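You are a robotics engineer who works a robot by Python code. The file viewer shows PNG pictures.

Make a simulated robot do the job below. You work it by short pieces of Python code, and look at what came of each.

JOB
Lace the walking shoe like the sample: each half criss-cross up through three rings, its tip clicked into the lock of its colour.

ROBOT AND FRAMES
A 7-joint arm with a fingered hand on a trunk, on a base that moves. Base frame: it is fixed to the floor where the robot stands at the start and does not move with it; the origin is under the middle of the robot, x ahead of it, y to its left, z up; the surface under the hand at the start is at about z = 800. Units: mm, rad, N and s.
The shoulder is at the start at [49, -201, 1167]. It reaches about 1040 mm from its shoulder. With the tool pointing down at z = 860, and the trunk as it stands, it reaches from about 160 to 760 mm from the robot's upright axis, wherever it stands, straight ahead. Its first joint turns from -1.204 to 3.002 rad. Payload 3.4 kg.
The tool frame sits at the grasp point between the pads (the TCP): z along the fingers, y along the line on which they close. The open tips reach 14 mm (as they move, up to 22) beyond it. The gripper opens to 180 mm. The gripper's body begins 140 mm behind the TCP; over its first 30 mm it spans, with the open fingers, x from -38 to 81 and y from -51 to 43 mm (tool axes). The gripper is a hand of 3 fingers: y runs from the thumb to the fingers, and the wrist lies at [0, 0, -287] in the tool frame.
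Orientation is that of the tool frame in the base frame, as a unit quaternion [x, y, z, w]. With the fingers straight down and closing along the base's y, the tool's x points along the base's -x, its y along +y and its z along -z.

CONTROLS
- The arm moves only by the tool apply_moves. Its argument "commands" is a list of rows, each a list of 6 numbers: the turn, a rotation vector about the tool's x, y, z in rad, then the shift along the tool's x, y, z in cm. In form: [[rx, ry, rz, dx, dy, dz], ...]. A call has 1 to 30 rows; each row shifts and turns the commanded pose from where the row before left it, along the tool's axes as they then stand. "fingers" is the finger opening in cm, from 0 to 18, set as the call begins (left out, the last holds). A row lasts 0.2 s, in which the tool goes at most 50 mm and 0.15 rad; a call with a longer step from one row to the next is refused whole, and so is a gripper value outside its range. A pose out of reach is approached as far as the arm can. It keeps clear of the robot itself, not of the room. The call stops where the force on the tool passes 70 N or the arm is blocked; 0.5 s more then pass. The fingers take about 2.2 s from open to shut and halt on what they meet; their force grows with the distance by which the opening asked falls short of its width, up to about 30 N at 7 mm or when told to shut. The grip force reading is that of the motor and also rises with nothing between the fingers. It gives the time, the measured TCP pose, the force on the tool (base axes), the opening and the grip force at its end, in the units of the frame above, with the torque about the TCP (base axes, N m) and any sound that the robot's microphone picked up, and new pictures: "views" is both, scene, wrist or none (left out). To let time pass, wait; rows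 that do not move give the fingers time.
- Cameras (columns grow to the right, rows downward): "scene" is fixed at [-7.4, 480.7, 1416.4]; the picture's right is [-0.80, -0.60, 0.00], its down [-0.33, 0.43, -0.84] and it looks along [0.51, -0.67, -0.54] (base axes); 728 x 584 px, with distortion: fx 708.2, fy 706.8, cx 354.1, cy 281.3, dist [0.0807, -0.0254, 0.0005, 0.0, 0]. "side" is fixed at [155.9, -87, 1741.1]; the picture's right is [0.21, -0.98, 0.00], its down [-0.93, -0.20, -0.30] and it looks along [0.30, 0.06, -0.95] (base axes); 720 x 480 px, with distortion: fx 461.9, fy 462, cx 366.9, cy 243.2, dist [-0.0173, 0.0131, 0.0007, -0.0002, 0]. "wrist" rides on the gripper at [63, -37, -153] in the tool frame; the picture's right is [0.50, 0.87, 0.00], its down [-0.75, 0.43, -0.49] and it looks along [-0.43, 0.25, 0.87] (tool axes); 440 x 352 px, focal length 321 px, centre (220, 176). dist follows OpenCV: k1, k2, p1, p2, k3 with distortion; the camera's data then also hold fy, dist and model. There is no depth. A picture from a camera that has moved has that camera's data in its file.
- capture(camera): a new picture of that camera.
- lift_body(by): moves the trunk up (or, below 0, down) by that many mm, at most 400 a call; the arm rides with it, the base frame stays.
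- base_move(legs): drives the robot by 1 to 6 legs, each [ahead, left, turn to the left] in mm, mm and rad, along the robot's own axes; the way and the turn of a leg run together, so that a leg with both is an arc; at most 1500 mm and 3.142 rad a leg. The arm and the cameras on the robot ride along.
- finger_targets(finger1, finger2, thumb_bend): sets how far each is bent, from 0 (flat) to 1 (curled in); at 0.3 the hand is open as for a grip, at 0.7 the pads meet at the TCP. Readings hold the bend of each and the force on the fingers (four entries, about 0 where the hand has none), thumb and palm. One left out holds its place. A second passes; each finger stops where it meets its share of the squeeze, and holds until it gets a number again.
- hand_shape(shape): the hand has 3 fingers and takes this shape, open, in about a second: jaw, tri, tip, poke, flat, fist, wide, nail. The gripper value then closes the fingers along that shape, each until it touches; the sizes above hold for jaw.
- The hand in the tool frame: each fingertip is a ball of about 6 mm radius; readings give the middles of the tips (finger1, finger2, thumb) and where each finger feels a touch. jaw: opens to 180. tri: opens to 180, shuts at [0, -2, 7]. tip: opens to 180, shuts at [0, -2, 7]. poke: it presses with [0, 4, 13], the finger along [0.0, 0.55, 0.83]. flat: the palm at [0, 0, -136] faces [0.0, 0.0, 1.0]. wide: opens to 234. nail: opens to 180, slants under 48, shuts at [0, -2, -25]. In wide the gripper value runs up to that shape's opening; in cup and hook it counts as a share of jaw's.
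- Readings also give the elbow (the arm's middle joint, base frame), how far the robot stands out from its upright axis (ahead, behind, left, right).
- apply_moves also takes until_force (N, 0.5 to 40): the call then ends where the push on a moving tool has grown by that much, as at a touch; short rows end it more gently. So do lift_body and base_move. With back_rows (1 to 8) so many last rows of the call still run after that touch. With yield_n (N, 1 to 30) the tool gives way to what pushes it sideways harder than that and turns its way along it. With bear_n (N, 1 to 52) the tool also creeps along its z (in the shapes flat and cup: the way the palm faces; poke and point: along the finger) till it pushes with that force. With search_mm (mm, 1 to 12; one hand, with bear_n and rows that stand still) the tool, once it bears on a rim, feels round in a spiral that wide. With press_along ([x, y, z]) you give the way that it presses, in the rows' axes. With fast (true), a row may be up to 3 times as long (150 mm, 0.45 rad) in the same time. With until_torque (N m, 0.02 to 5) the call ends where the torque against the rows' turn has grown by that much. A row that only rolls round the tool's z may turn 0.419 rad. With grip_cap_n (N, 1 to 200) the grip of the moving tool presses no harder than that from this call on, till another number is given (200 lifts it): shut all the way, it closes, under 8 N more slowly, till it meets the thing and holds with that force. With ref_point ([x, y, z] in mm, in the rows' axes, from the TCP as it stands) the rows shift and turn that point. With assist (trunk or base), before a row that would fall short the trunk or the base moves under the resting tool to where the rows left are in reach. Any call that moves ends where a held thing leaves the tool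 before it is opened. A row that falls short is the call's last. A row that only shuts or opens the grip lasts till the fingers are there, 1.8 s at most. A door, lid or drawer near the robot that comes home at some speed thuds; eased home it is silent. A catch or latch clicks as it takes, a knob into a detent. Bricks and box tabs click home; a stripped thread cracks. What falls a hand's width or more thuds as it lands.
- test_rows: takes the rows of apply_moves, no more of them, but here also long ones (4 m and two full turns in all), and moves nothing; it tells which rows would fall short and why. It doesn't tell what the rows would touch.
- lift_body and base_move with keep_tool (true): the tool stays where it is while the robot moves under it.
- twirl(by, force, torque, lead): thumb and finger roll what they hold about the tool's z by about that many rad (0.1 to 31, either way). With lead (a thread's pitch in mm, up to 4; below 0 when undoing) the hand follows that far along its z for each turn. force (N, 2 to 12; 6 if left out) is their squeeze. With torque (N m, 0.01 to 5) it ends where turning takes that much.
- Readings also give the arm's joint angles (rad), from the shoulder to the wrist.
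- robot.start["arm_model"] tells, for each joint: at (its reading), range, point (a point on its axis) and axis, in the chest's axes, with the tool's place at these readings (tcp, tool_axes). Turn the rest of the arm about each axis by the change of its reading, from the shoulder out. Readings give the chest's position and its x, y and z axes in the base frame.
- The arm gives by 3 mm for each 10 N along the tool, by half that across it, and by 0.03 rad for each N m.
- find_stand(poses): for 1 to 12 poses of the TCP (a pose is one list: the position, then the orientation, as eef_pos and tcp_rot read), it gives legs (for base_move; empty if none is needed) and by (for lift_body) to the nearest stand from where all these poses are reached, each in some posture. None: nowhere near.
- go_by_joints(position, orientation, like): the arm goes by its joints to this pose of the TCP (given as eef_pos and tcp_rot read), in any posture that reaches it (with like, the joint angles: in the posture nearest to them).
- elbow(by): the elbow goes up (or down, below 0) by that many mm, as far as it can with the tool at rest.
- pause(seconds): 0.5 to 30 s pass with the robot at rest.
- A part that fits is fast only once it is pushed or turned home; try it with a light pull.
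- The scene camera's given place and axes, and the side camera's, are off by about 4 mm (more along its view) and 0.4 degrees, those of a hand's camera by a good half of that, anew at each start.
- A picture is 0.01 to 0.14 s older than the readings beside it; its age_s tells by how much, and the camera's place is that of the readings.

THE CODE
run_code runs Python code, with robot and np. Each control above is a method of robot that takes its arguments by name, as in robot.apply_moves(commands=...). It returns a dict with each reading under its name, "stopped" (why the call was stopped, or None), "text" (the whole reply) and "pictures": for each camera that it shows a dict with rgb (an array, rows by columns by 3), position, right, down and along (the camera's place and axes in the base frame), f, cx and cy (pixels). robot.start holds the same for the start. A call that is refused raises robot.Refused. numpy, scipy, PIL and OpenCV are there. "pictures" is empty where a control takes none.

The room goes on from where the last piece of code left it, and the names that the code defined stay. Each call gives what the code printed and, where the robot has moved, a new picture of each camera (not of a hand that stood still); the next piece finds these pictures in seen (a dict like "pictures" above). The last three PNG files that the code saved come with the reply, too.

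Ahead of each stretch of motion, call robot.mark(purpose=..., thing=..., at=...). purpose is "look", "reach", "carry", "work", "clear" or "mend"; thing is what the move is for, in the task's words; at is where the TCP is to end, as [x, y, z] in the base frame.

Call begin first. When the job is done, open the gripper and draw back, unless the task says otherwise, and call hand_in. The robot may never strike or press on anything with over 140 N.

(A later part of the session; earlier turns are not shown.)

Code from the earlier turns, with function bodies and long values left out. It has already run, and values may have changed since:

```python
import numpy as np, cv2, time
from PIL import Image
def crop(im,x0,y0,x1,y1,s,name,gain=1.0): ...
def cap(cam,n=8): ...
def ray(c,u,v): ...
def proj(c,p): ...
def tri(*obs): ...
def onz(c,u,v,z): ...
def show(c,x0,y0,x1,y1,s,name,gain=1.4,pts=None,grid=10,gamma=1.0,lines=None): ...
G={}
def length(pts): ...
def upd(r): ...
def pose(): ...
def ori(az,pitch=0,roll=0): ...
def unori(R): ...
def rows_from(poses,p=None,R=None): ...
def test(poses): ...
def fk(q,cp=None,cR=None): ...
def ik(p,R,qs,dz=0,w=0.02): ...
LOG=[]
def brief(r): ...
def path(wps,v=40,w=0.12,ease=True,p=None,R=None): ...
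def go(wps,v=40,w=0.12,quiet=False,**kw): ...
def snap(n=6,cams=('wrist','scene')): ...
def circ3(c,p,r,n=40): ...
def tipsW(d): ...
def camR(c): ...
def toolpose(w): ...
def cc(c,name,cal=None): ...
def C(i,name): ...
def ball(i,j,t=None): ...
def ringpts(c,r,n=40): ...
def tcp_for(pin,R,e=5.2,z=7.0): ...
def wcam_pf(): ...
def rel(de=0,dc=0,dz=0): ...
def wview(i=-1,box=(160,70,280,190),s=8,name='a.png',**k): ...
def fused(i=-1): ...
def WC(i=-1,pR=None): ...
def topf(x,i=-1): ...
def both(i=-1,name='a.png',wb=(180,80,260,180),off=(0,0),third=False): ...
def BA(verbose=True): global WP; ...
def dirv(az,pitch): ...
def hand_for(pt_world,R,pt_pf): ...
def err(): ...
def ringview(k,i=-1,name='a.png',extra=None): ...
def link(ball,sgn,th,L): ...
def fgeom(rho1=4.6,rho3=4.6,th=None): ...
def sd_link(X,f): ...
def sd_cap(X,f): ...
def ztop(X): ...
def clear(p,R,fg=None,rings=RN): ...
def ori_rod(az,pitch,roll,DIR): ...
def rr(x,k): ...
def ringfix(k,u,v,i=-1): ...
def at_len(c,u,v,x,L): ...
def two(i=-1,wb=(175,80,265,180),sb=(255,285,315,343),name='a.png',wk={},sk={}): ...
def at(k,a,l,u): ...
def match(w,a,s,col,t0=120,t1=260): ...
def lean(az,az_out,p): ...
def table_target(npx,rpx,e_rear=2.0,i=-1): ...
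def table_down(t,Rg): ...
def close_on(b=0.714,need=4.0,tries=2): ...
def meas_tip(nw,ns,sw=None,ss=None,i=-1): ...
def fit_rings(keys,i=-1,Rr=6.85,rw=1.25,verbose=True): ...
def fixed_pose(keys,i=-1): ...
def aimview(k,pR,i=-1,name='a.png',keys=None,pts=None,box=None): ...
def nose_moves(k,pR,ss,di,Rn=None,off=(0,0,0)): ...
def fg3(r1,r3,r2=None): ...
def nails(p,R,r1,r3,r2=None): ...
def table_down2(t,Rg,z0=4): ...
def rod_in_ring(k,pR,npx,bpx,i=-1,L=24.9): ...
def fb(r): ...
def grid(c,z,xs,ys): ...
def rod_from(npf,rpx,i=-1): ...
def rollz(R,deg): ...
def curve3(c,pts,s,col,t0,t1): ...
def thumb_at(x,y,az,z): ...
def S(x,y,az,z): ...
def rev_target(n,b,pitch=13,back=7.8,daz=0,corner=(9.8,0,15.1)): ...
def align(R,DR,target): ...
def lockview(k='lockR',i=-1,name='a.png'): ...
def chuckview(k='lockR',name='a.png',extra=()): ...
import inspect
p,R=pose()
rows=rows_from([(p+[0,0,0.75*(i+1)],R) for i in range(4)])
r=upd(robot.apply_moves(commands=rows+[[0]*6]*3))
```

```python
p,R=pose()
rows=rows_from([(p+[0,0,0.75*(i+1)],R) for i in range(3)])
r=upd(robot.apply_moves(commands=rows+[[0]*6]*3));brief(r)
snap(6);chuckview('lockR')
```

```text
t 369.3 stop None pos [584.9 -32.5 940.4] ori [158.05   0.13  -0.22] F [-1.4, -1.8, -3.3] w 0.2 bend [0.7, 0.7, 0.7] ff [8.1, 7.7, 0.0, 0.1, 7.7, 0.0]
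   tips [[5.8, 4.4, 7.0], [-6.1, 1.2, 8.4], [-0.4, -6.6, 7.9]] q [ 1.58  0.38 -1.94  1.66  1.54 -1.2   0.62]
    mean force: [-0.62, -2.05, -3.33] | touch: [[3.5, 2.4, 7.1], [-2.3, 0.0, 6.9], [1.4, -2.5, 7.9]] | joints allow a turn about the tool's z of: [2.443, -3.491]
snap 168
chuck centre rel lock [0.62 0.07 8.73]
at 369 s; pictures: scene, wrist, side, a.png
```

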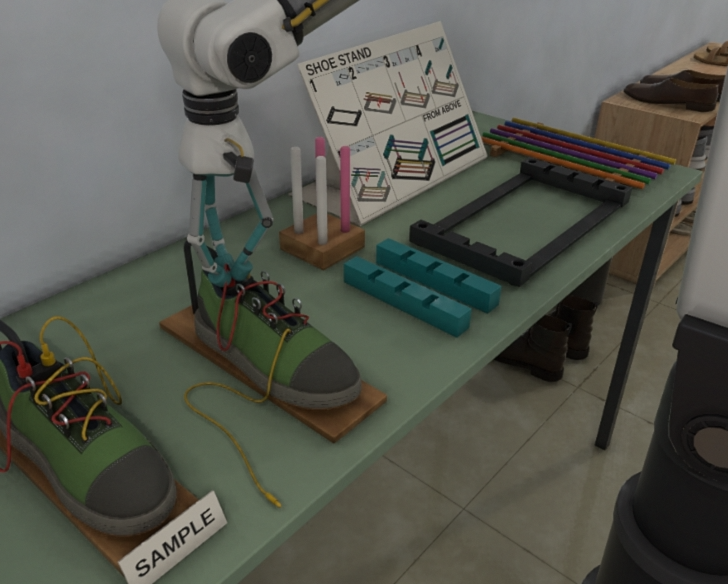

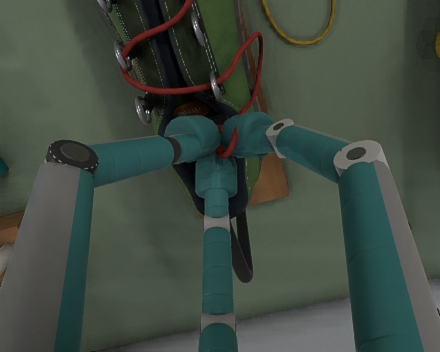

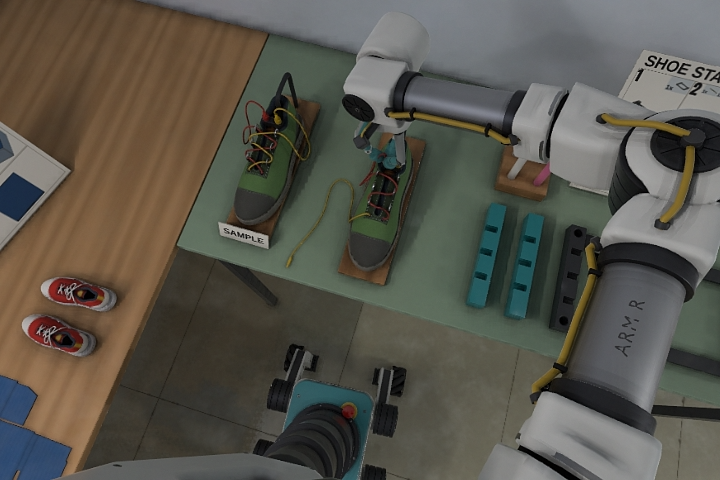

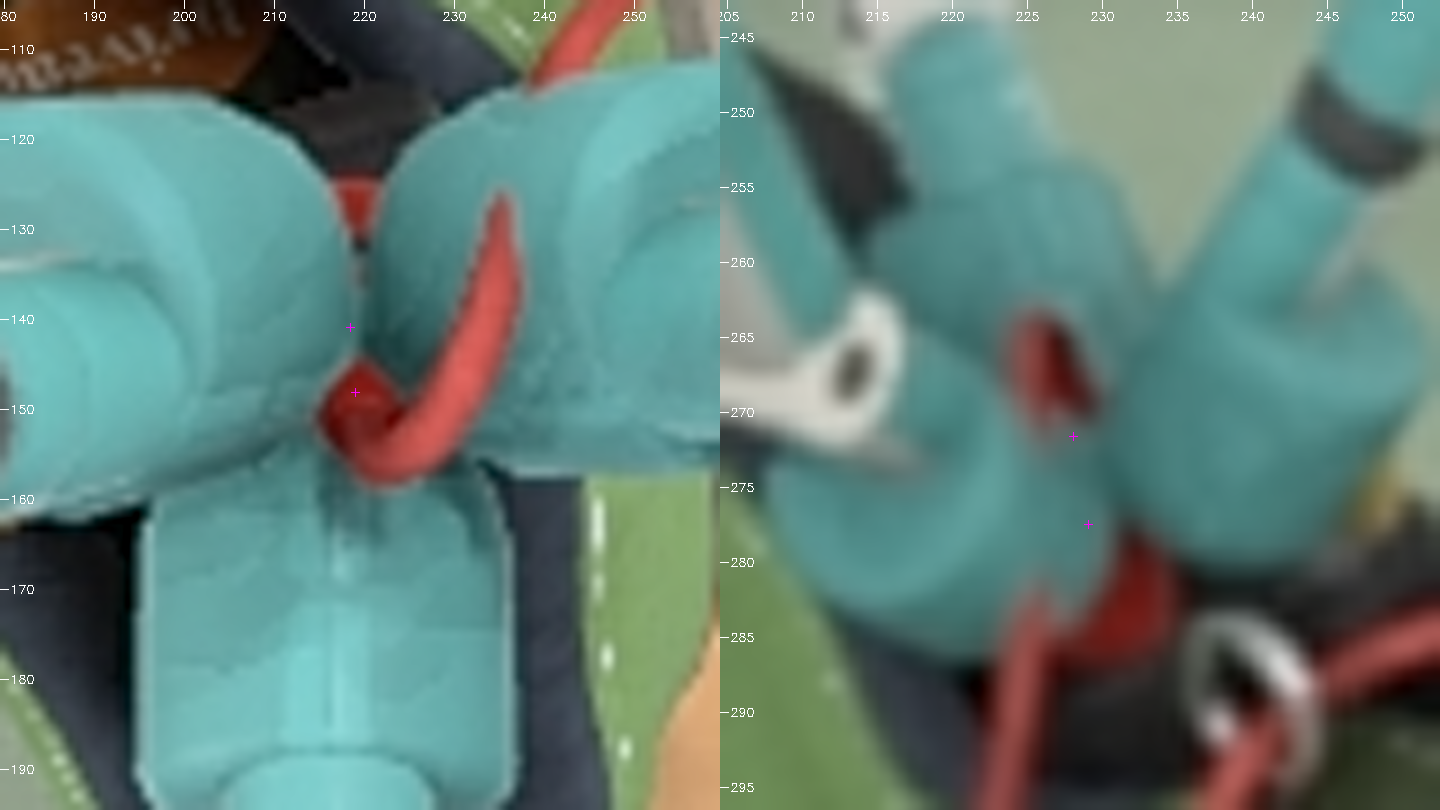

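```python
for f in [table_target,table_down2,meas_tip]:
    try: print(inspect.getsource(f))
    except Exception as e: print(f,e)
for i,d in enumerate(LOG):
    p,R=d['pose'];r=d['r']
    print(i,r['clock'],np.round(p,0),np.round(unori(R),0),r['bend'],[r['finger forces'][j] for j in (0,1,4)])
```

```text
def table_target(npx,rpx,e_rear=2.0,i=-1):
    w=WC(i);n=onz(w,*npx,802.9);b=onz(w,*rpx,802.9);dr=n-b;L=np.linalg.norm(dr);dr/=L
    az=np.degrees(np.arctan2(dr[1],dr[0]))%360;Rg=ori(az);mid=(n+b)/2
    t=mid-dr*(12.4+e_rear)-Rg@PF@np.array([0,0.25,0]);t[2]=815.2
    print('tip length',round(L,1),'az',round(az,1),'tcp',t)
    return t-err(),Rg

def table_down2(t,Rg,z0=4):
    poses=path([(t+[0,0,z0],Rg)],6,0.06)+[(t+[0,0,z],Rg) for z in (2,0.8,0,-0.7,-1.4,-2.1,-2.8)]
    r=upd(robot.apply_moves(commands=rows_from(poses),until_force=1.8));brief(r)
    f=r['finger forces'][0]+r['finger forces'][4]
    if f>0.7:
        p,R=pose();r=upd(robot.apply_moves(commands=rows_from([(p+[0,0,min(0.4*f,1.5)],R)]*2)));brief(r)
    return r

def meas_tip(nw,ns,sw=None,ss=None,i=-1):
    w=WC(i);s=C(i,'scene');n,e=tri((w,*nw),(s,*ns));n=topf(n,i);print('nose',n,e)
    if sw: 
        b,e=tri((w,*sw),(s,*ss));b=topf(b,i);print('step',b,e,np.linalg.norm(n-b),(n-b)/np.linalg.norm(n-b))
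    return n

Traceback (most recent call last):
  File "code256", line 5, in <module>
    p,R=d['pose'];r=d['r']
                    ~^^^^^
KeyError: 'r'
at 369 s; pictures: none, as the robot has not moved
```

```python
for i,d in enumerate(LOG):
    if i<60: continue
    p,R=d['pose'];r=d.get('r')
    print(i,r and r['clock'],np.round(p,0),np.round(unori(R),0),r and r['bend'],r and [r['finger forces'][j] for j in (0,1,4)])
import linecache
ks=[k for k in linecache.cache if k.startswith('code')];print(len(ks),ks[:3],ks[-3:])
```

```text
0.67, 0.32, 0.67] [0.1, 0.1, 0.0]
68 151.8 [511. -39. 930.] [296.  -0.  13.] [0.7, 0.3, 0.7] [0.0, 0.0, 0.0]
69 154.0 [518. -48. 922.] [284.  -1.  13.] [0.71, 0.3, 0.71] [0.0, 0.0, 0.0]
70 156.5 [523. -62. 946.] [292.  10.  13.] [0.66, 0.3, 0.66] [0.0, 0.0, 0.0]
71 160.7 [519. -49. 921.] [282.  -4.  15.] [0.69, 0.18, 0.69] [0.4, 0.0, 1.1]
72 164.7 [520. -67. 940.] [282.   4.  17.] [0.67, 0.18, 0.67] [0.0, 0.0, 0.0]
73 167.3 [524. -71. 921.] [284.   3.  17.] [0.67, 0.18, 0.67] [0.1, 0.0, 0.0]
74 168.1 [524. -71. 921.] [284.   3.  17.] [0.69, 0.18, 0.68] [0.2, 0.1, 0.2]
75 169.1 [524. -71. 921.] [284.   3.  17.] [0.69, 0.18, 0.68] [0.4, 0.0, 0.4]
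76 170.3 [524. -71. 921.] [284.   3.  17.] [0.69, 0.18, 0.7] [1.6, 0.1, 1.6]
77 173.9 [ 431. -205.  817.] [232.   0.  -0.] [0.69, 0.18, 0.7] [1.5, 0.0, 1.6]
78 175.6 [ 431. -205.  817.] [232.   0.  -0.] [0.66, 0.18, 0.68] [0.0, 0.1, 0.1]
79 177.7 [ 440. -191.  817.] [236.  -0.   0.] [0.66, 0.19, 0.65] [0.1, 0.0, 0.0]
80 180.7 [ 439. -192.  816.] [236.   0.   0.] [0.66, 0.23, 0.66] [2.9, 0.0, 0.1]
81 182.9 [ 439. -191.  815.] [236.   0.   0.] [0.71, 0.23, 0.69] [4.8, 0.1, 6.2]
82 184.4 [ 438. -191.  844.] [236.   0.   0.] [0.71, 0.23, 0.7] [5.0, 0.0, 4.1]
83 187.0 [ 476. -292. 1090.] [250. -10.   0.] [0.71, 0.23, 0.7] [4.4, 0.0, 4.1]
84 191.8 [ 537. -129.  997.] [196.   0.  -0.] [0.71, 0.23, 0.7] [3.2, 0.0, 3.1]
85 193.5 [ 537. -121.  996.] [181.  -0.   0.] [0.71, 0.23, 0.7] [0.0, 0.1, 0.1]
86 200.9 [ 508. -170.  815.] [160.  -0.   0.] [0.66, 0.23, 0.66] [0.0, 0.0, 2.1]
87 203.2 [ 473. -206.  815.] [160.  -0.   2.] [0.66, 0.23, 0.65] [0.1, 0.0, 0.0]
88 207.5 [ 484. -149.  826.] [56.  0. -0.] [0.66, 0.23, 0.65] [0.1, 0.0, 0.1]
89 210.5 [ 486. -152.  815.] [60.  0.  0.] [0.65, 0.23, 0.66] [0.0, 0.0, 0.0]
90 211.8 [ 488. -152.  816.] [60.  0.  0.] [0.7, 0.23, 0.71] [5.2, 0.1, 4.7]
91 214.5 [ 538. -101.  989.] [76. 18. -6.] [0.7, 0.23, 0.71] [6.0, 0.0, 5.9]
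92 217.0 [546. -49. 933.] [71. 11. -6.] [0.7, 0.23, 0.71] [6.1, 0.0, 6.1]
93 218.9 [552. -32. 935.] [71. 11. -6.] [0.7, 0.23, 0.71] [6.2, 0.1, 6.3]
94 220.2 [552. -32. 935.] [71. 11. -6.] [0.69, 0.23, 0.73] [0.0, 0.0, 0.1]
95 220.2 [552. -32. 935.] [71. 11. -6.] [0.69, 0.23, 0.73] [0.0, 0.0, 0.1]
96 223.6 [550. -40. 929.] [78. -1. -6.] [0.69, 0.23, 0.69] [0.0, 0.0, 0.0]
97 225.5 [552. -36. 929.] [78. -5. -6.] [0.69, 0.23, 0.7] [0.1, 0.0, 1.6]
98 229.2 [553. -34. 928.] [85. -5. -6.] [0.7, 0.23, 0.69] [1.2, 0.0, 0.8]
99 232.0 [554. -38. 930.] [85. -5. -6.] [0.69, 0.23, 0.69] [0.0, 0.1, 0.0]
100 235.1 [556. -18. 941.] [ 81. -42.  -2.] [0.67, 0.08, 0.67] [0.0, 0.0, 0.1]
101 236.5 [558. -15. 921.] [ 77. -40.  -2.] [0.67, 0.08, 0.67] [0.0, 0.0, 0.0]
102 236.5 [558. -15. 921.] [ 77. -40.  -2.] [0.67, 0.08, 0.67] [0.0, 0.0, 0.0]
103 237.8 [558. -16. 921.] [ 77. -40.  -2.] [0.69, 0.08, 0.69] [0.5, 0.1, 0.5]
104 238.8 [558. -16. 921.] [ 77. -40.  -2.] [0.7, 0.08, 0.7] [1.8, 0.1, 1.9]
105 239.6 [557. -14. 919.] [ 77. -40.  -2.] [0.7, 0.08, 0.7] [1.8, 0.1, 1.9]
106 241.0 [558. -14. 919.] [ 77. -40.  -2.] [0.68, 0.08, 0.68] [0.0, 0.0, 0.0]
107 243.1 [556. -21. 922.] [ 83. -37.  -2.] [0.67, 0.08, 0.67] [0.0, 0.0, 0.0]
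108 244.5 [556. -21. 922.] [ 83. -37.  -2.] [0.69, 0.08, 0.68] [0.6, 0.0, 0.5]
109 245.5 [556. -20. 922.] [ 83. -37.  -2.] [0.69, 0.08, 0.7] [2.1, 0.0, 2.4]
110 249.0 [541.  50. 972.] [88. -4.  0.] [0.69, 0.08, 0.7] [1.7, 0.0, 1.7]
111 256.2 [540.  50. 973.] [55. -4. -0.] [0.69, 0.6, 0.69] [0.0, 0.0, 0.0]
112 256.2 [540.  50. 973.] [55. -4. -0.] [0.69, 0.6, 0.69] [0.0, 0.0, 0.0]
113 264.2 [548.  46. 850.] [269.  -0.  -0.] [0.66, 0.27, 0.66] [0.0, 0.0, 0.0]
114 267.1 [545.  45. 816.] [264.  -0.   0.] [0.66, 0.27, 0.66] [0.0, 0.0, 0.0]
115 270.2 [546.  46. 816.] [264.  -0.   0.] [0.7, 0.27, 0.71] [5.9, 0.0, 5.2]
116 271.6 [546.  51. 840.] [264.  -0.   0.] [0.7, 0.27, 0.71] [5.3, 0.0, 5.1]
117 274.9 [ 526.  146. 1078.] [279.  48.  -0.] [0.7, 0.27, 0.71] [5.2, 0.0, 5.0]
118 276.5 [ 523.  162. 1091.] [280.  48.  -0.] [0.7, 0.27, 0.71] [5.2, 0.1, 5.1]
119 283.2 [ 567.   41. 1065.] [ 96. -46.  -6.] [0.71, 0.06, 0.71] [3.9, 0.0, 5.2]
120 283.2 [ 567.   41. 1065.] [ 96. -46.  -6.] [0.71, 0.06, 0.71] [3.9, 0.0, 5.2]
121 288.9 [596.  57. 846.] [148.  -0.   0.] [0.66, 0.03, 0.66] [0.1, 0.1, 0.0]
122 290.9 [599.  54. 816.] [148.  -0.   0.] [0.66, 0.03, 0.66] [0.0, 0.0, 0.0]
123 293.1 [613.  74. 815.] [167.   0.  -0.] [0.66, 0.03, 0.66] [0.0, 0.0, 0.0]
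124 294.9 [604.  74. 816.] [146.   0.   0.] [0.66, 0.03, 0.65] [0.0, 0.0, 0.0]
125 296.8 [604.  75. 815.] [146.   0.   0.] [0.66, 0.03, 0.65] [1.6, 0.1, 0.0]
126 299.1 [604.  75. 815.] [146.   0.   0.] [0.7, 0.03, 0.72] [1.4, 0.1, 1.0]
127 300.4 [603.  75. 836.] [146.   0.   0.] [0.71, 0.03, 0.7] [2.8, 0.0, 3.3]
128 303.3 [605.  67. 815.] [171.   0.  -1.] [0.67, 0.03, 0.67] [0.0, 0.1, 0.0]
129 304.8 [605.  66. 820.] [155.  13.  -2.] [0.67, 0.03, 0.67] [0.0, 0.1, 0.0]
130 308.0 [607.  66. 816.] [155.  13.  -2.] [0.68, 0.03, 0.69] [0.1, 0.1, 3.1]
131 310.1 [605.  65. 816.] [155.  13.  -2.] [0.71, 0.03, 0.71] [4.8, 0.0, 4.9]
132 311.6 [605.  64. 850.] [150.   9.  -1.] [0.71, 0.03, 0.71] [4.7, 0.1, 5.0]
133 316.1 [582. -45. 969.] [ 84. -70.   0.] [0.71, 0.03, 0.71] [4.8, 0.0, 5.4]
134 316.1 [582. -45. 969.] [ 84. -70.   0.] [0.71, 0.03, 0.71] [4.8, 0.0, 5.4]
135 317.7 [585. -44. 947.] [100. -68. -17.] [0.71, 0.03, 0.71] [4.7, 0.0, 5.5]
136 318.7 [582. -46. 945.] [100. -68. -17.] [0.71, 0.03, 0.71] [4.8, 0.0, 5.6]
137 320.9 [584. -47. 940.] [100. -68. -17.] [0.71, 0.03, 0.71] [4.8, 0.0, 5.8]
138 323.2 [583. -48. 932.] [100. -68. -17.] [0.71, 0.03, 0.71] [0.0, 0.0, 0.1]
139 323.2 [583. -48. 932.] [100. -68. -17.] [0.71, 0.03, 0.71] [0.0, 0.0, 0.1]
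140 329.4 [582. -26. 975.] [120.   0.  -0.] [0.62, 0.59, 0.62] [0.1, 0.0, 0.1]
141 331.7 [582. -28. 950.] [120.   0.   0.] [0.65, 0.65, 0.65] [0.0, 0.0, 0.0]
142 333.1 [582. -28. 950.] [120.   0.   0.] [0.69, 0.69, 0.7] [3.7, 3.6, 4.5]
143 335.8 [582. -33. 944.] [120.   0.   0.] [0.69, 0.7, 0.7] [3.7, 2.9, 3.0]
144 336.7 [583. -32. 944.] [120.   0.   0.] [0.67, 0.67, 0.67] [0.0, 0.1, 0.0]
145 336.7 [583. -32. 944.] [120.   0.   0.] [0.67, 0.67, 0.67] [0.0, 0.1, 0.0]
146 339.3 [583. -32. 955.] [120.   0.   0.] [0.69, 0.7, 0.72] [0.3, 0.0, 1.4]
147 339.3 [583. -32. 955.] [120.   0.   0.] [0.69, 0.7, 0.72] [0.3, 0.0, 1.4]
148 342.1 [584. -32. 955.] [120.   0.   0.] [0.7, 0.7, 0.69] [0.0, 0.3, 0.0]
149 342.1 [584. -32. 955.] [120.   0.   0.] [0.7, 0.7, 0.69] [0.0, 0.3, 0.0]
150 343.4 [584. -32. 955.] [120.   0.   0.] [0.69, 0.65, 0.68] [0.1, 0.0, 0.0]
151 344.3 [584. -32. 955.] [120.   0.   0.] [0.67, 0.65, 0.64] [0.1, 0.0, 0.0]
152 347.2 [585. -33. 948.] [158.  -0.   0.] [0.66, 0.65, 0.61] [0.0, 0.0, 0.1]
153 348.4 [584. -32. 949.] [158.  -0.   0.] [0.68, 0.68, 0.68] [0.0, 0.0, 0.1]
154 349.7 [584. -32. 949.] [158.  -0.   0.] [0.7, 0.69, 0.7] [4.3, 4.1, 4.1]
155 351.4 [584. -33. 948.] [158.  -0.   0.] [0.69, 0.7, 0.71] [8.4, 8.2, 9.9]
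156 352.9 [582. -32. 944.] [158.  -0.  -0.] [0.69, 0.7, 0.71] [9.4, 9.7, 11.0]
157 354.1 [583. -31. 938.] [158.  -0.  -0.] [0.69, 0.7, 0.71] [9.4, 9.2, 11.6]
158 355.5 [584. -33. 939.] [158.  -0.   0.] [0.69, 0.7, 0.71] [9.6, 8.3, 10.3]
159 357.1 [585. -33. 943.] [158.  -0.   0.] [0.69, 0.7, 0.71] [8.7, 8.0, 9.9]
160 359.2 [584. -32. 948.] [158.  -0.   0.] [0.69, 0.7, 0.71] [9.7, 8.4, 10.0]
161 360.1 [584. -32. 952.] [158.  -0.   0.] [0.69, 0.7, 0.71] [9.5, 8.4, 9.9]
162 360.1 [584. -32. 952.] [158.  -0.   0.] [0.69, 0.7, 0.71] [9.5, 8.4, 9.9]
163 362.5 [584. -32. 943.] [158.  -0.   0.] [0.7, 0.7, 0.72] [7.2, 6.2, 6.5]
164 363.9 [584. -34. 940.] [158.  -0.  -0.] [0.69, 0.7, 0.72] [9.2, 8.0, 8.7]
165 364.9 [585. -33. 937.] [158.   0.  -0.] [0.69, 0.7, 0.72] [9.1, 8.1, 9.3]
166 366.5 [585. -33. 938.] [158.   0.  -0.] [0.7, 0.7, 0.7] [9.9, 9.3, 8.8]
167 368.0 [586. -32. 940.] [158.   0.  -0.] [0.7, 0.7, 0.7] [8.7, 7.9, 8.0]
168 369.3 [585. -32. 940.] [158.   0.  -0.] [0.7, 0.7, 0.7] [8.1, 7.7, 7.7]
258 ['code0', 'code1', 'code2'] ['code255', 'code256', 'code257']
at 369 s; pictures: none, as the robot has not moved
```

```python
import re
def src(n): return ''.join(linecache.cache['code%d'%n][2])
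for i,d in enumerate(LOG[:68]):
    p,R=d['pose'];r=d.get('r')
    if i>=28: print(i,r and r['clock'],np.round(p,0),np.round(unori(R),0),r and r['bend'],r and [r['finger forces'][j] for j in (0,1,4)])
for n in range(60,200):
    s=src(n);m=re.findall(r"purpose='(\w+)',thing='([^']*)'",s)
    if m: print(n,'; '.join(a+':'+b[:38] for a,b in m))
```

```text
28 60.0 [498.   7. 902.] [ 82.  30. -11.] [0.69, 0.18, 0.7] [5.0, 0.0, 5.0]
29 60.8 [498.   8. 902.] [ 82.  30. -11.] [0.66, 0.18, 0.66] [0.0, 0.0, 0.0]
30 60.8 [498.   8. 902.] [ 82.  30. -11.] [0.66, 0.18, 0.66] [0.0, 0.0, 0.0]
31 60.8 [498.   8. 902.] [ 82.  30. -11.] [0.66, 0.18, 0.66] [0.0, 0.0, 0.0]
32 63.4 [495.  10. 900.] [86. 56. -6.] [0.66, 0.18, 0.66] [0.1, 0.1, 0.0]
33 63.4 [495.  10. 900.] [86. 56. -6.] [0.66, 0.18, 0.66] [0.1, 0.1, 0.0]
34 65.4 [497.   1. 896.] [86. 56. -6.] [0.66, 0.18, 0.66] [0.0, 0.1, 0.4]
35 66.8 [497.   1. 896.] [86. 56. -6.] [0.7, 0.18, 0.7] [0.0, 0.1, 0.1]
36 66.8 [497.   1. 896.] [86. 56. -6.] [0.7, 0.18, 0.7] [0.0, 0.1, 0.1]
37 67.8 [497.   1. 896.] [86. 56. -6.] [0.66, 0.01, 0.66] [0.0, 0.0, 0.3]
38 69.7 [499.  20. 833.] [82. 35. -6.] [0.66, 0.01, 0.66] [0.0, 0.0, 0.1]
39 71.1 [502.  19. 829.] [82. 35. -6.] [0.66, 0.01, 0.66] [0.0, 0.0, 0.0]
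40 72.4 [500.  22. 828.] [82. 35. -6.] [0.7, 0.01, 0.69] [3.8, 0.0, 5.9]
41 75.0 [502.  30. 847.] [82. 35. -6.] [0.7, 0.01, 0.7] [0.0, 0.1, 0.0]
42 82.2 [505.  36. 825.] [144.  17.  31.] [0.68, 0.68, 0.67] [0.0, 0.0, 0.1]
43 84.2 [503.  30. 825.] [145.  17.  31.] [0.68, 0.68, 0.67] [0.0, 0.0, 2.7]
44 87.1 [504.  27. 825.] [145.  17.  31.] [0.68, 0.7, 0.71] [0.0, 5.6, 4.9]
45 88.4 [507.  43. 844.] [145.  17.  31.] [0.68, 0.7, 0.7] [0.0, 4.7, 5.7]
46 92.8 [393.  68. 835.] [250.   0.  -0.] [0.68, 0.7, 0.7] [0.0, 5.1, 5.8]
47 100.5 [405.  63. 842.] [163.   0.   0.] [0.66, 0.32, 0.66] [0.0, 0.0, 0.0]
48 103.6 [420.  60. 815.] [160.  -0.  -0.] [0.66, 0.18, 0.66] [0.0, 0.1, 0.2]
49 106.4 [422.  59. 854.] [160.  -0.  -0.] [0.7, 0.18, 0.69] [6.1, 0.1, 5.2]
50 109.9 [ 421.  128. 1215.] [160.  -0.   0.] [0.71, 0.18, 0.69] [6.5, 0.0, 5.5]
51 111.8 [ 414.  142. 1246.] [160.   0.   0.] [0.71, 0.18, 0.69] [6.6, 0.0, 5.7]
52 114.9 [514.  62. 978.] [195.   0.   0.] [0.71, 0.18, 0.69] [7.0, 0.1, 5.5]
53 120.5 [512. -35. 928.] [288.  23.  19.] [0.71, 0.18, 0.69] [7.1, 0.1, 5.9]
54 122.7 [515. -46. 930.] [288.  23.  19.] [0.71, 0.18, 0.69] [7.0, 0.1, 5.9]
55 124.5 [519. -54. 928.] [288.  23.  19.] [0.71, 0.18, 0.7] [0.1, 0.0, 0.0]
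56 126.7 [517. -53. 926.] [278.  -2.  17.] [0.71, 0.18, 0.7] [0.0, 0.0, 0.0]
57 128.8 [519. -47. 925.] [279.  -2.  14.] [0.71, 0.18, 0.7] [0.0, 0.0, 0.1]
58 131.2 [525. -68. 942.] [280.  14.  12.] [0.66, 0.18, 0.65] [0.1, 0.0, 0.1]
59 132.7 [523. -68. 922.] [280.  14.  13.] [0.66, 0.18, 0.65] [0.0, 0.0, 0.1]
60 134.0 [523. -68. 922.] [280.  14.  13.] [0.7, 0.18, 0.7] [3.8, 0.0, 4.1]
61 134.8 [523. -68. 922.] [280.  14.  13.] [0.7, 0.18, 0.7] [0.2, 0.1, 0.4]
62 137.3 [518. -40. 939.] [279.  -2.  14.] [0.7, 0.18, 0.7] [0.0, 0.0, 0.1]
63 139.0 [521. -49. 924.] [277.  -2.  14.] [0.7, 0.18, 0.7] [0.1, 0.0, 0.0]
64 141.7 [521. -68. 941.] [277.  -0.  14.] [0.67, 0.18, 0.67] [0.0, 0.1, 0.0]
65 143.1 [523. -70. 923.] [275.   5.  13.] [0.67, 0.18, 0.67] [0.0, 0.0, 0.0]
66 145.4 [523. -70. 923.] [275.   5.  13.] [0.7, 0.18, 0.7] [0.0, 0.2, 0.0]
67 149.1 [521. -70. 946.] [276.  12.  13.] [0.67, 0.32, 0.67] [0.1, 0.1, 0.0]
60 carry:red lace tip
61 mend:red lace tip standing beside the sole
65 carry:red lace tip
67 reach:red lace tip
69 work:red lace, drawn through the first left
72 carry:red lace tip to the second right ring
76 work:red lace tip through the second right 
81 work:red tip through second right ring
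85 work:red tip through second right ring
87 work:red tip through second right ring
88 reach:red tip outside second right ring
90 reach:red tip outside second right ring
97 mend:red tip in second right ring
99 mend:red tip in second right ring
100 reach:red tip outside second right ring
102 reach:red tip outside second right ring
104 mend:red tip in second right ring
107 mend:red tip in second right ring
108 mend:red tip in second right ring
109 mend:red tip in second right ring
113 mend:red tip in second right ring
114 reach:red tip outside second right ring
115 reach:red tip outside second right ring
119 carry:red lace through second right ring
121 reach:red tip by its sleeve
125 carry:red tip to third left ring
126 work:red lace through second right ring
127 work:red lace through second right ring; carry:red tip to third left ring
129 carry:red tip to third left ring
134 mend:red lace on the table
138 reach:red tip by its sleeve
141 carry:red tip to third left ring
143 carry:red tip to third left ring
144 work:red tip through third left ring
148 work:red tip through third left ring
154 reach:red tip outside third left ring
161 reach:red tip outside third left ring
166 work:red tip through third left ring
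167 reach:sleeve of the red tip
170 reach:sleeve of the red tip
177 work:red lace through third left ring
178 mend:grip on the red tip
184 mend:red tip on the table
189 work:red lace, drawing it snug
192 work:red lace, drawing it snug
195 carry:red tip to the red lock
at 369 s; pictures: none, as the robot has not moved
```

```python
s=C(-1,'scene');sd=cc(cap('side',8),'side')
a=show(s,100,370,330,584,4,None,1.6,grid=20);b=show(sd,205,165,375,290,6,None,1.8,grid=10)
H=max(len(a),len(b));pad=lambda x:np.pad(x,((0,H-len(x)),(0,0),(0,0)))
Image.fromarray(np.hstack([pad(a),pad(b)])).save('a.png')
print(G['Ytip'],G['Yback'],G['Ystep'],proj(s,np.array([G['Ytip'],G['Yback']])))
```

```text
[358.03 125.06 803.03] [382.14 123.21 802.99] [366.37 124.7  803.02] [[281.52 505.16]
 [266.22 493.08]]
at 369 s; pictures: a.png
```

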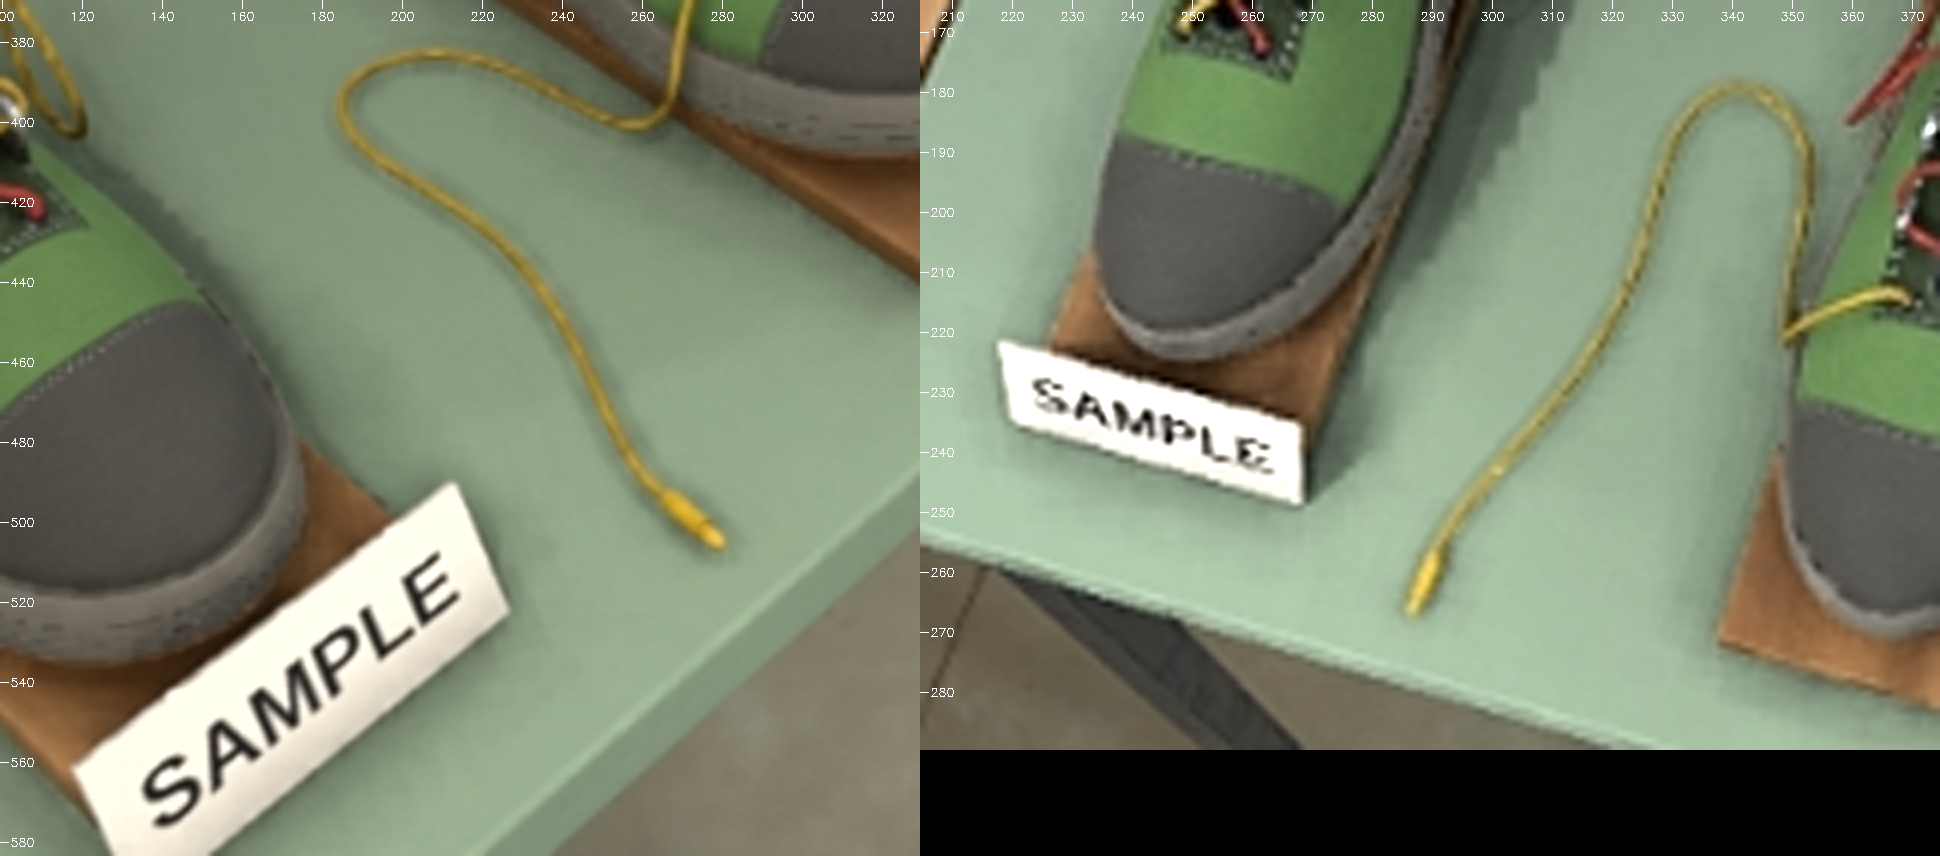

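```python
print(tri((s,213.5,490),(sd,268,235.5)),tri((s,227,522),(sd,268.5,248.5)))
p,R=pose()
robot.mark(purpose='clear',thing='red tip in the red lock',at=[float(p[0]),float(p[1]),float(p[2]+40)])
r=upd(robot.finger_targets(finger1=0.665,finger2=0.665,thumb_bend=0.665));brief(r)
poses=[(p+[0,0,z],R) for z in (3,9,18,30,40)]
r=upd(robot.apply_moves(commands=rows_from(poses),grip_cap_n=12));brief(r)
snap(6,('wrist','scene','side'))
two(wb=(160,70,280,190),sb=(190,230,290,350))
```

```text
(array([407.05, 173.56, 837.52]), [1.0, 1.0]) (array([389.54, 174.95, 802.45]), [0.6, 0.6])
t 370.3 stop None pos [585.7 -32.2 941.4] ori [157.89   0.37  -0.32] F [0.2, 0.4, 0.4] w 12.1 bend [0.66, 0.66, 0.66] ff [0.0, 0.0, 0.0, 0.0, 0.0, 0.0]
   tips [[12.8, 8.3, 7.2], [-14.1, 8.6, 8.3], [0.2, -16.2, 6.5]] q [ 1.58  0.38 -1.94  1.66  1.54 -1.2   0.61]
    mean force: [-0.25, -0.62, -1.14]
t 371.8 stop None pos [585.1 -34.3 980.8] ori [157.89   0.37  -0.32] F [0.6, -0.7, 0.7] w 11.8 bend [0.66, 0.66, 0.66] ff [0.0, 0.0, 0.0, 0.0, 0.0, 0.0]
   tips [[12.8, 8.3, 7.2], [-13.2, 7.8, 7.2], [0.5, -14.8, 7.0]] q [ 1.63  0.41 -1.9   1.69  1.58 -1.26  0.61]
    joints allow a turn about the tool's z of: [2.443, -3.491]
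snap 169
at 372 s; pictures: scene, wrist, side, a.png
```

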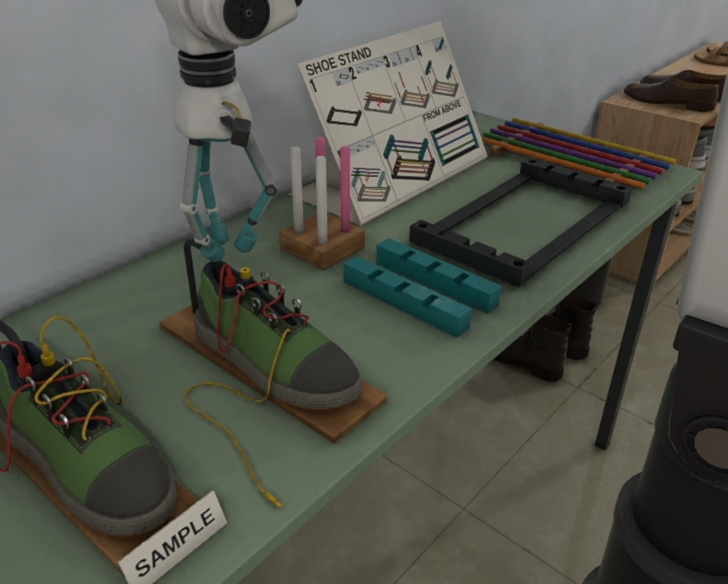

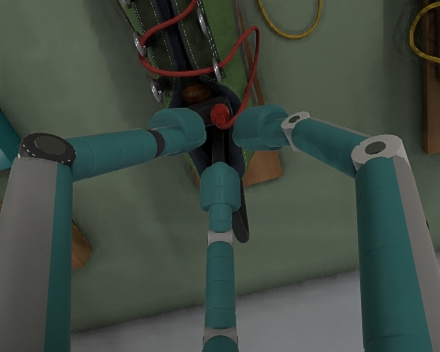

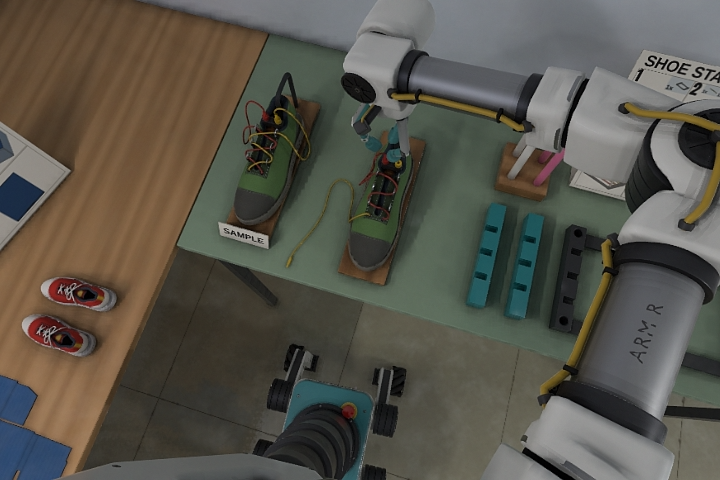

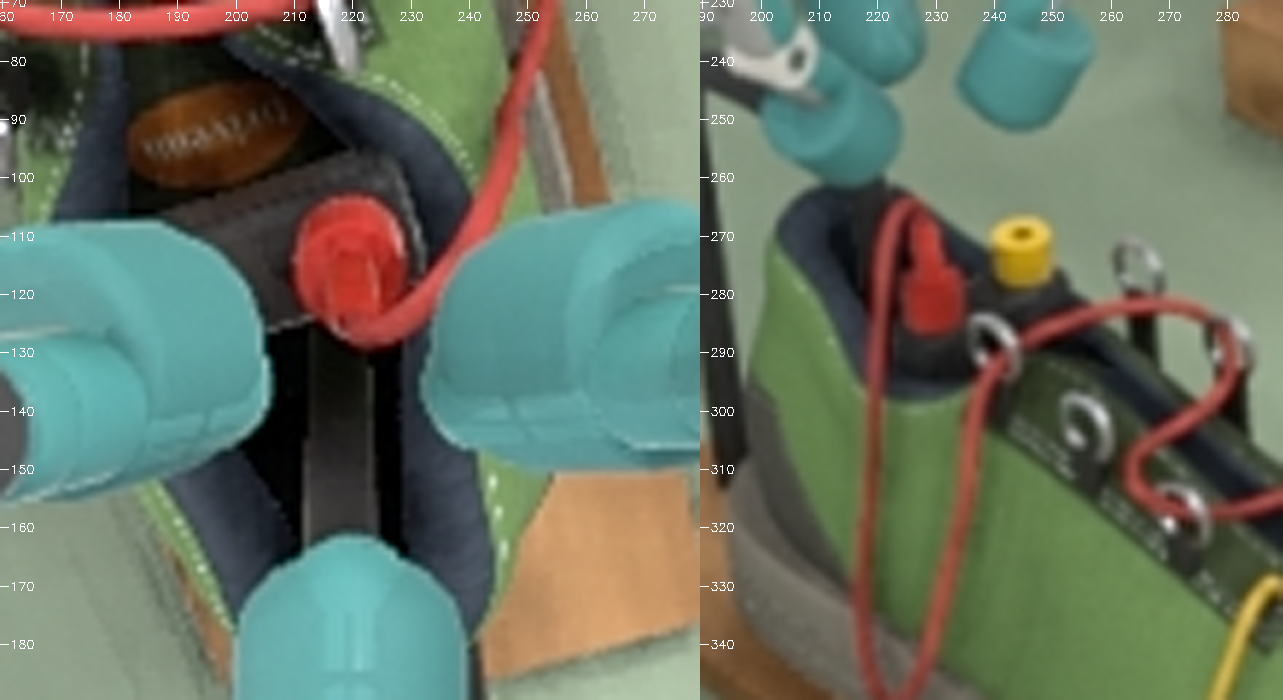

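```python
w=WC(-1);s=C(-1,'scene');sd=C(-1,'side')
a=show(w,115,0,275,115,7,None,2.0,gamma=.85,lines=[proj(w,ringpts(G[k],6.85)) for k in ('L2','L3','R2','R3')])
b=show(s,215,255,320,345,9,None,1.7,gamma=.9)
H=max(len(a),len(b));pad=lambda x:np.pad(x,((0,H-len(x)),(0,0),(0,0)))
Image.fromarray(np.hstack([pad(a),pad(b)])).save('a.png')
show(sd,355,150,420,230,12,'b.png',1.8,gamma=.9);
# red lace centre line in the wrist picture, matched in the scene picture
im=w['rgb'];red=(im[...,0]-im[...,1])
for u in range(140,216,8):
    col=red[55:85,u];v=55+(np.maximum(col-20,0)@np.arange(30))/max(np.maximum(col-20,0).sum(),1e-6)
    x,sc,uv=match(w,(u,v),s,'r',190,250);print(u,round(v,1),'R3',rr(x,'R3'),round(float(sc)),uv)
```

```text
140 57.8 R3 [-20.15  -8.69 -19.36] 35 [280.99 291.25]
148 65.8 R3 [-15.22  -2.03  -5.29] 36 [274.05 282.94]
156 70.1 R3 [-11.33   2.31  -3.3 ] 41 [269.43 281.92]
164 72.5 R3 [-8.47  6.88 -2.4 ] 51 [265.25 281.96]
172 73.4 R3 [-6.56 11.92 -0.84] 43 [261.25 281.99]
180 73.4 R3 [-4.93 16.84 -0.73] 44 [257.51 283.01]
188 72.8 R3 [-3.72 21.95 -0.34] 45 [253.85 284.03]
196 72.2 R3 [-2.61 27.07  0.16] 47 [250.2  285.02]
204 70.4 R3 [-1.88 32.25 -0.57] 43 [246.77 286.95]
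212 69.1 R3 [-6.1  39.62 26.81] 24 [242.83 272.2 ]
at 372 s; pictures: b.png
```

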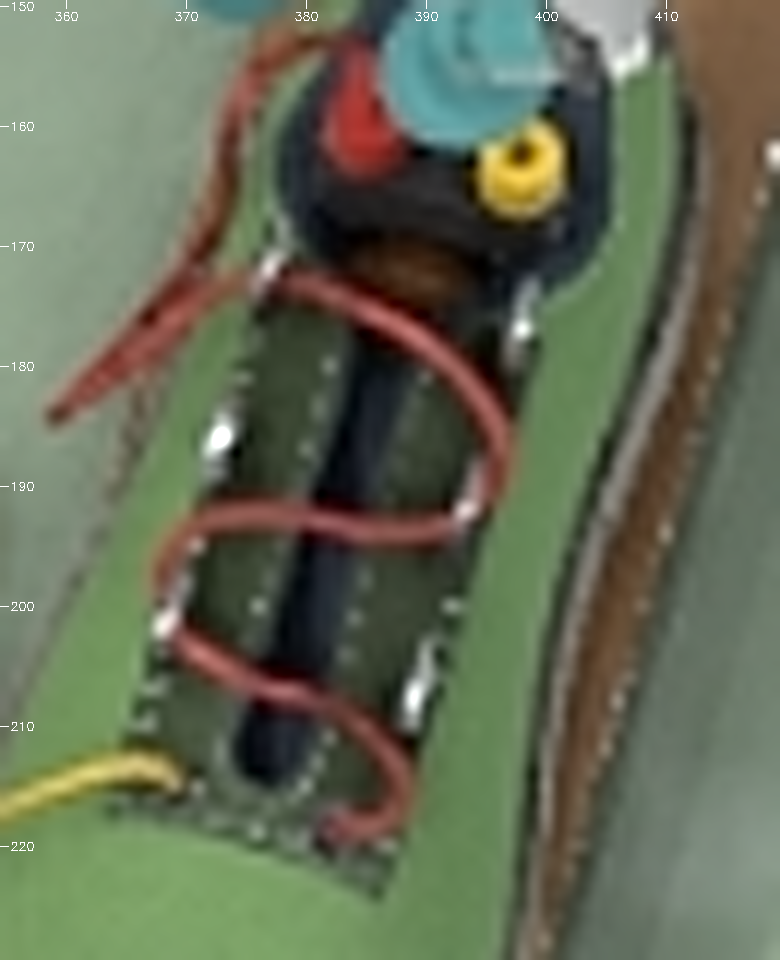

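```python
for uv in [(384,219),(387,217.5),(388.3,215),(386.5,211.5),(383,208.7),(379,207),(375,205),(371.5,203)]:
    x,sc,q=match(sd,uv,s,'r',870,940);print(uv,'R1',rr(x,'R1'),round(float(sc)),q)
for uv in [(368,197),(370,193.5),(375,192.3),(381,193),(387,193.8),(391,193.3)]:
    x,sc,q=match(sd,uv,s,'r',860,930);print(uv,'L2',rr(x,'L2'),round(float(sc)),q)
show(s,215,255,320,345,12,'a.png',1.7,gamma=.9);
```

```text
(384, 219) R1 [-22.43   4.18  -9.83] 31 [307.19 318.09]
(387, 217.5) R1 [-15.71  -0.25 -15.35] 35 [306.   318.01]
(388.3, 215) R1 [-10.57  -1.4  -13.73] 25 [303.71 315.01]
(386.5, 211.5) R1 [ -5.12   3.85 -12.1 ] 41 [297.7 314.1]
(383, 208.7) R1 [-2.62 11.79 -8.94] 39 [291.73 314.02]
(379, 207) R1 [-1.78 20.19 -7.94] 45 [286.41 316.01]
(375, 205) R1 [-1.   28.6  -5.26] 37 [280.99 316.96]
(371.5, 203) R1 [-0.36 35.94 -1.56] 14 [276.16 316.92]
(368, 197) L2 [-29.15   1.18  13.61] 49 [270.69 302.99]
(370, 193.5) L2 [-15.88   0.97   1.15] 37 [264.01 307.15]
(375, 192.3) L2 [-6.67 -6.61 -8.31] 41 [263.99 307.94]
(381, 193) L2 [  3.62 -16.53 -27.79] 48 [265.24 313.98]
(387, 193.8) L2 [ -2.34 -29.84 -10.16] 46 [275.3  300.05]
(391, 193.3) L2 [  1.97 -36.91 -12.61] 45 [277.12 298.06]
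at 372 s; pictures: a.png
```

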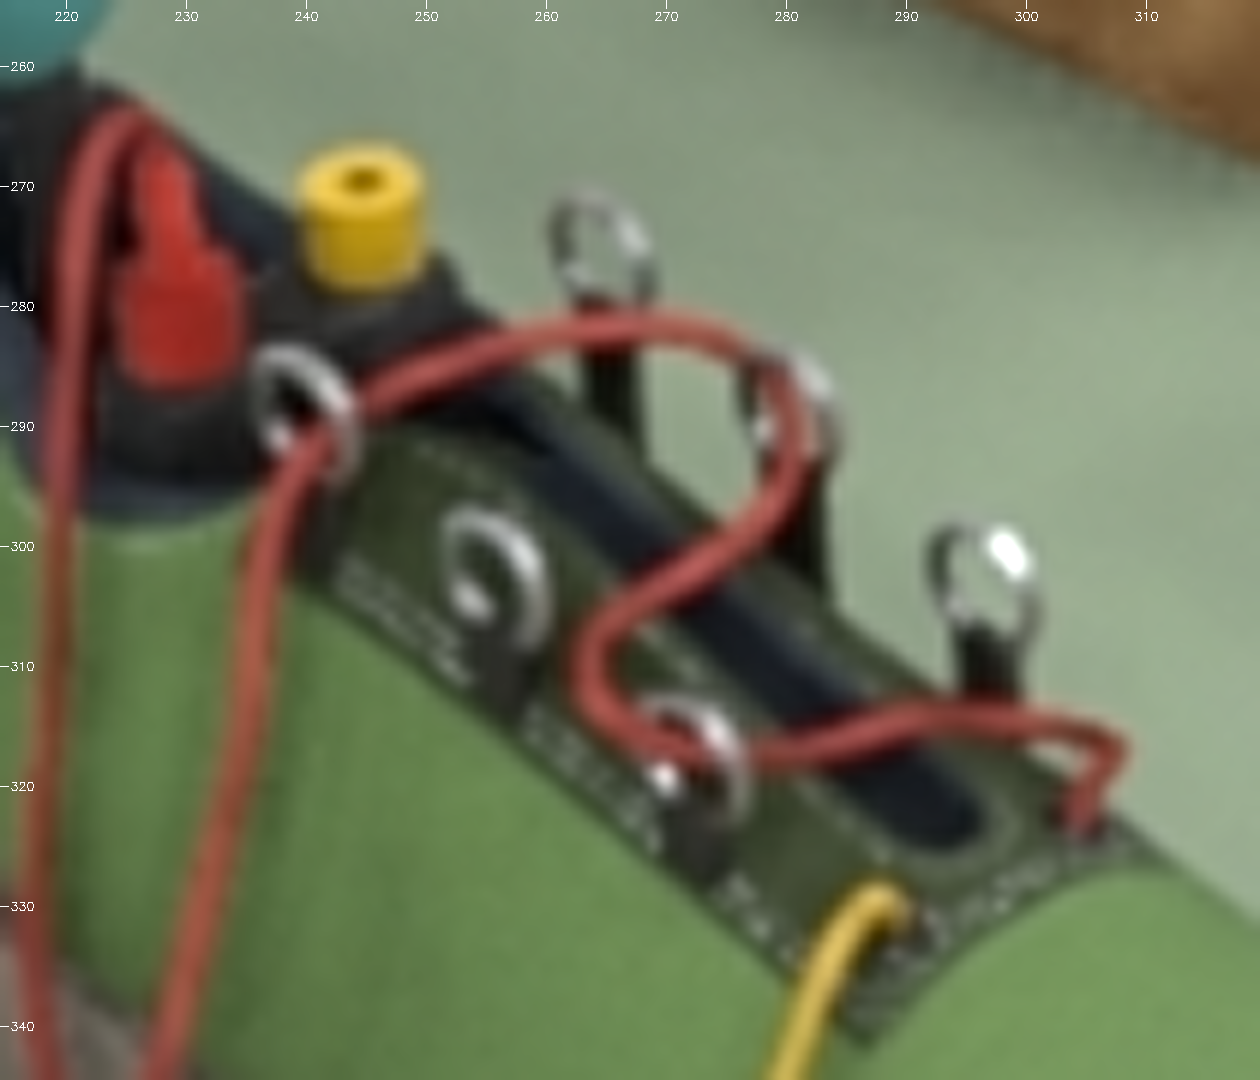

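```python
n,b=G['Ytip'],G['Yback'];dr=(n-b)/np.linalg.norm(n-b);az=np.degrees(np.arctan2(dr[1],dr[0]))%360
t=(n+b)/2-dr*14.4;t[2]=815.2;Rg=ori(az)
wp=[(np.array([525,25,972.]),ori(163)),(np.array([420,105,900.]),ori(172)),(t+[0,0,24],Rg)]
test(wp)
robot.mark(purpose='reach',thing='yellow tip by its sleeve',at=[float(x) for x in t])
go(wp,v=36,w=0.12,quiet=True)
r=upd(robot.finger_targets(finger2=0.23));brief(r)
snap(6,('wrist','scene'))
both(wb=(170,65,270,175))
```

```text
every row is in reach
fingertips at the last pose, as now bent (base frame): [[376.0, 137.0, 833.0], [397.0, 122.0, 833.0], [374.0, 111.0, 833.0]]
t 375.7 stop None pos [381.2 124.2 841.8] ori [175.7   -0.33   0.4 ] F [0.1, 0.9, 0.2] w 11.8 bend [0.66, 0.46, 0.66] ff [0.0, 0.0, 0.0, 0.0, 0.0, 0.1]
   tips [[12.8, 8.3, 7.2], [-52.8, 29.5, 12.1], [0.5, -14.8, 7.0]] q [ 1.42  0.08 -2.08  1.88  1.24 -1.14  0.95]
    mean force: [0.32, -0.22, 0.21]
snap 170
at 376 s; pictures: scene, wrist, side, a.png
```

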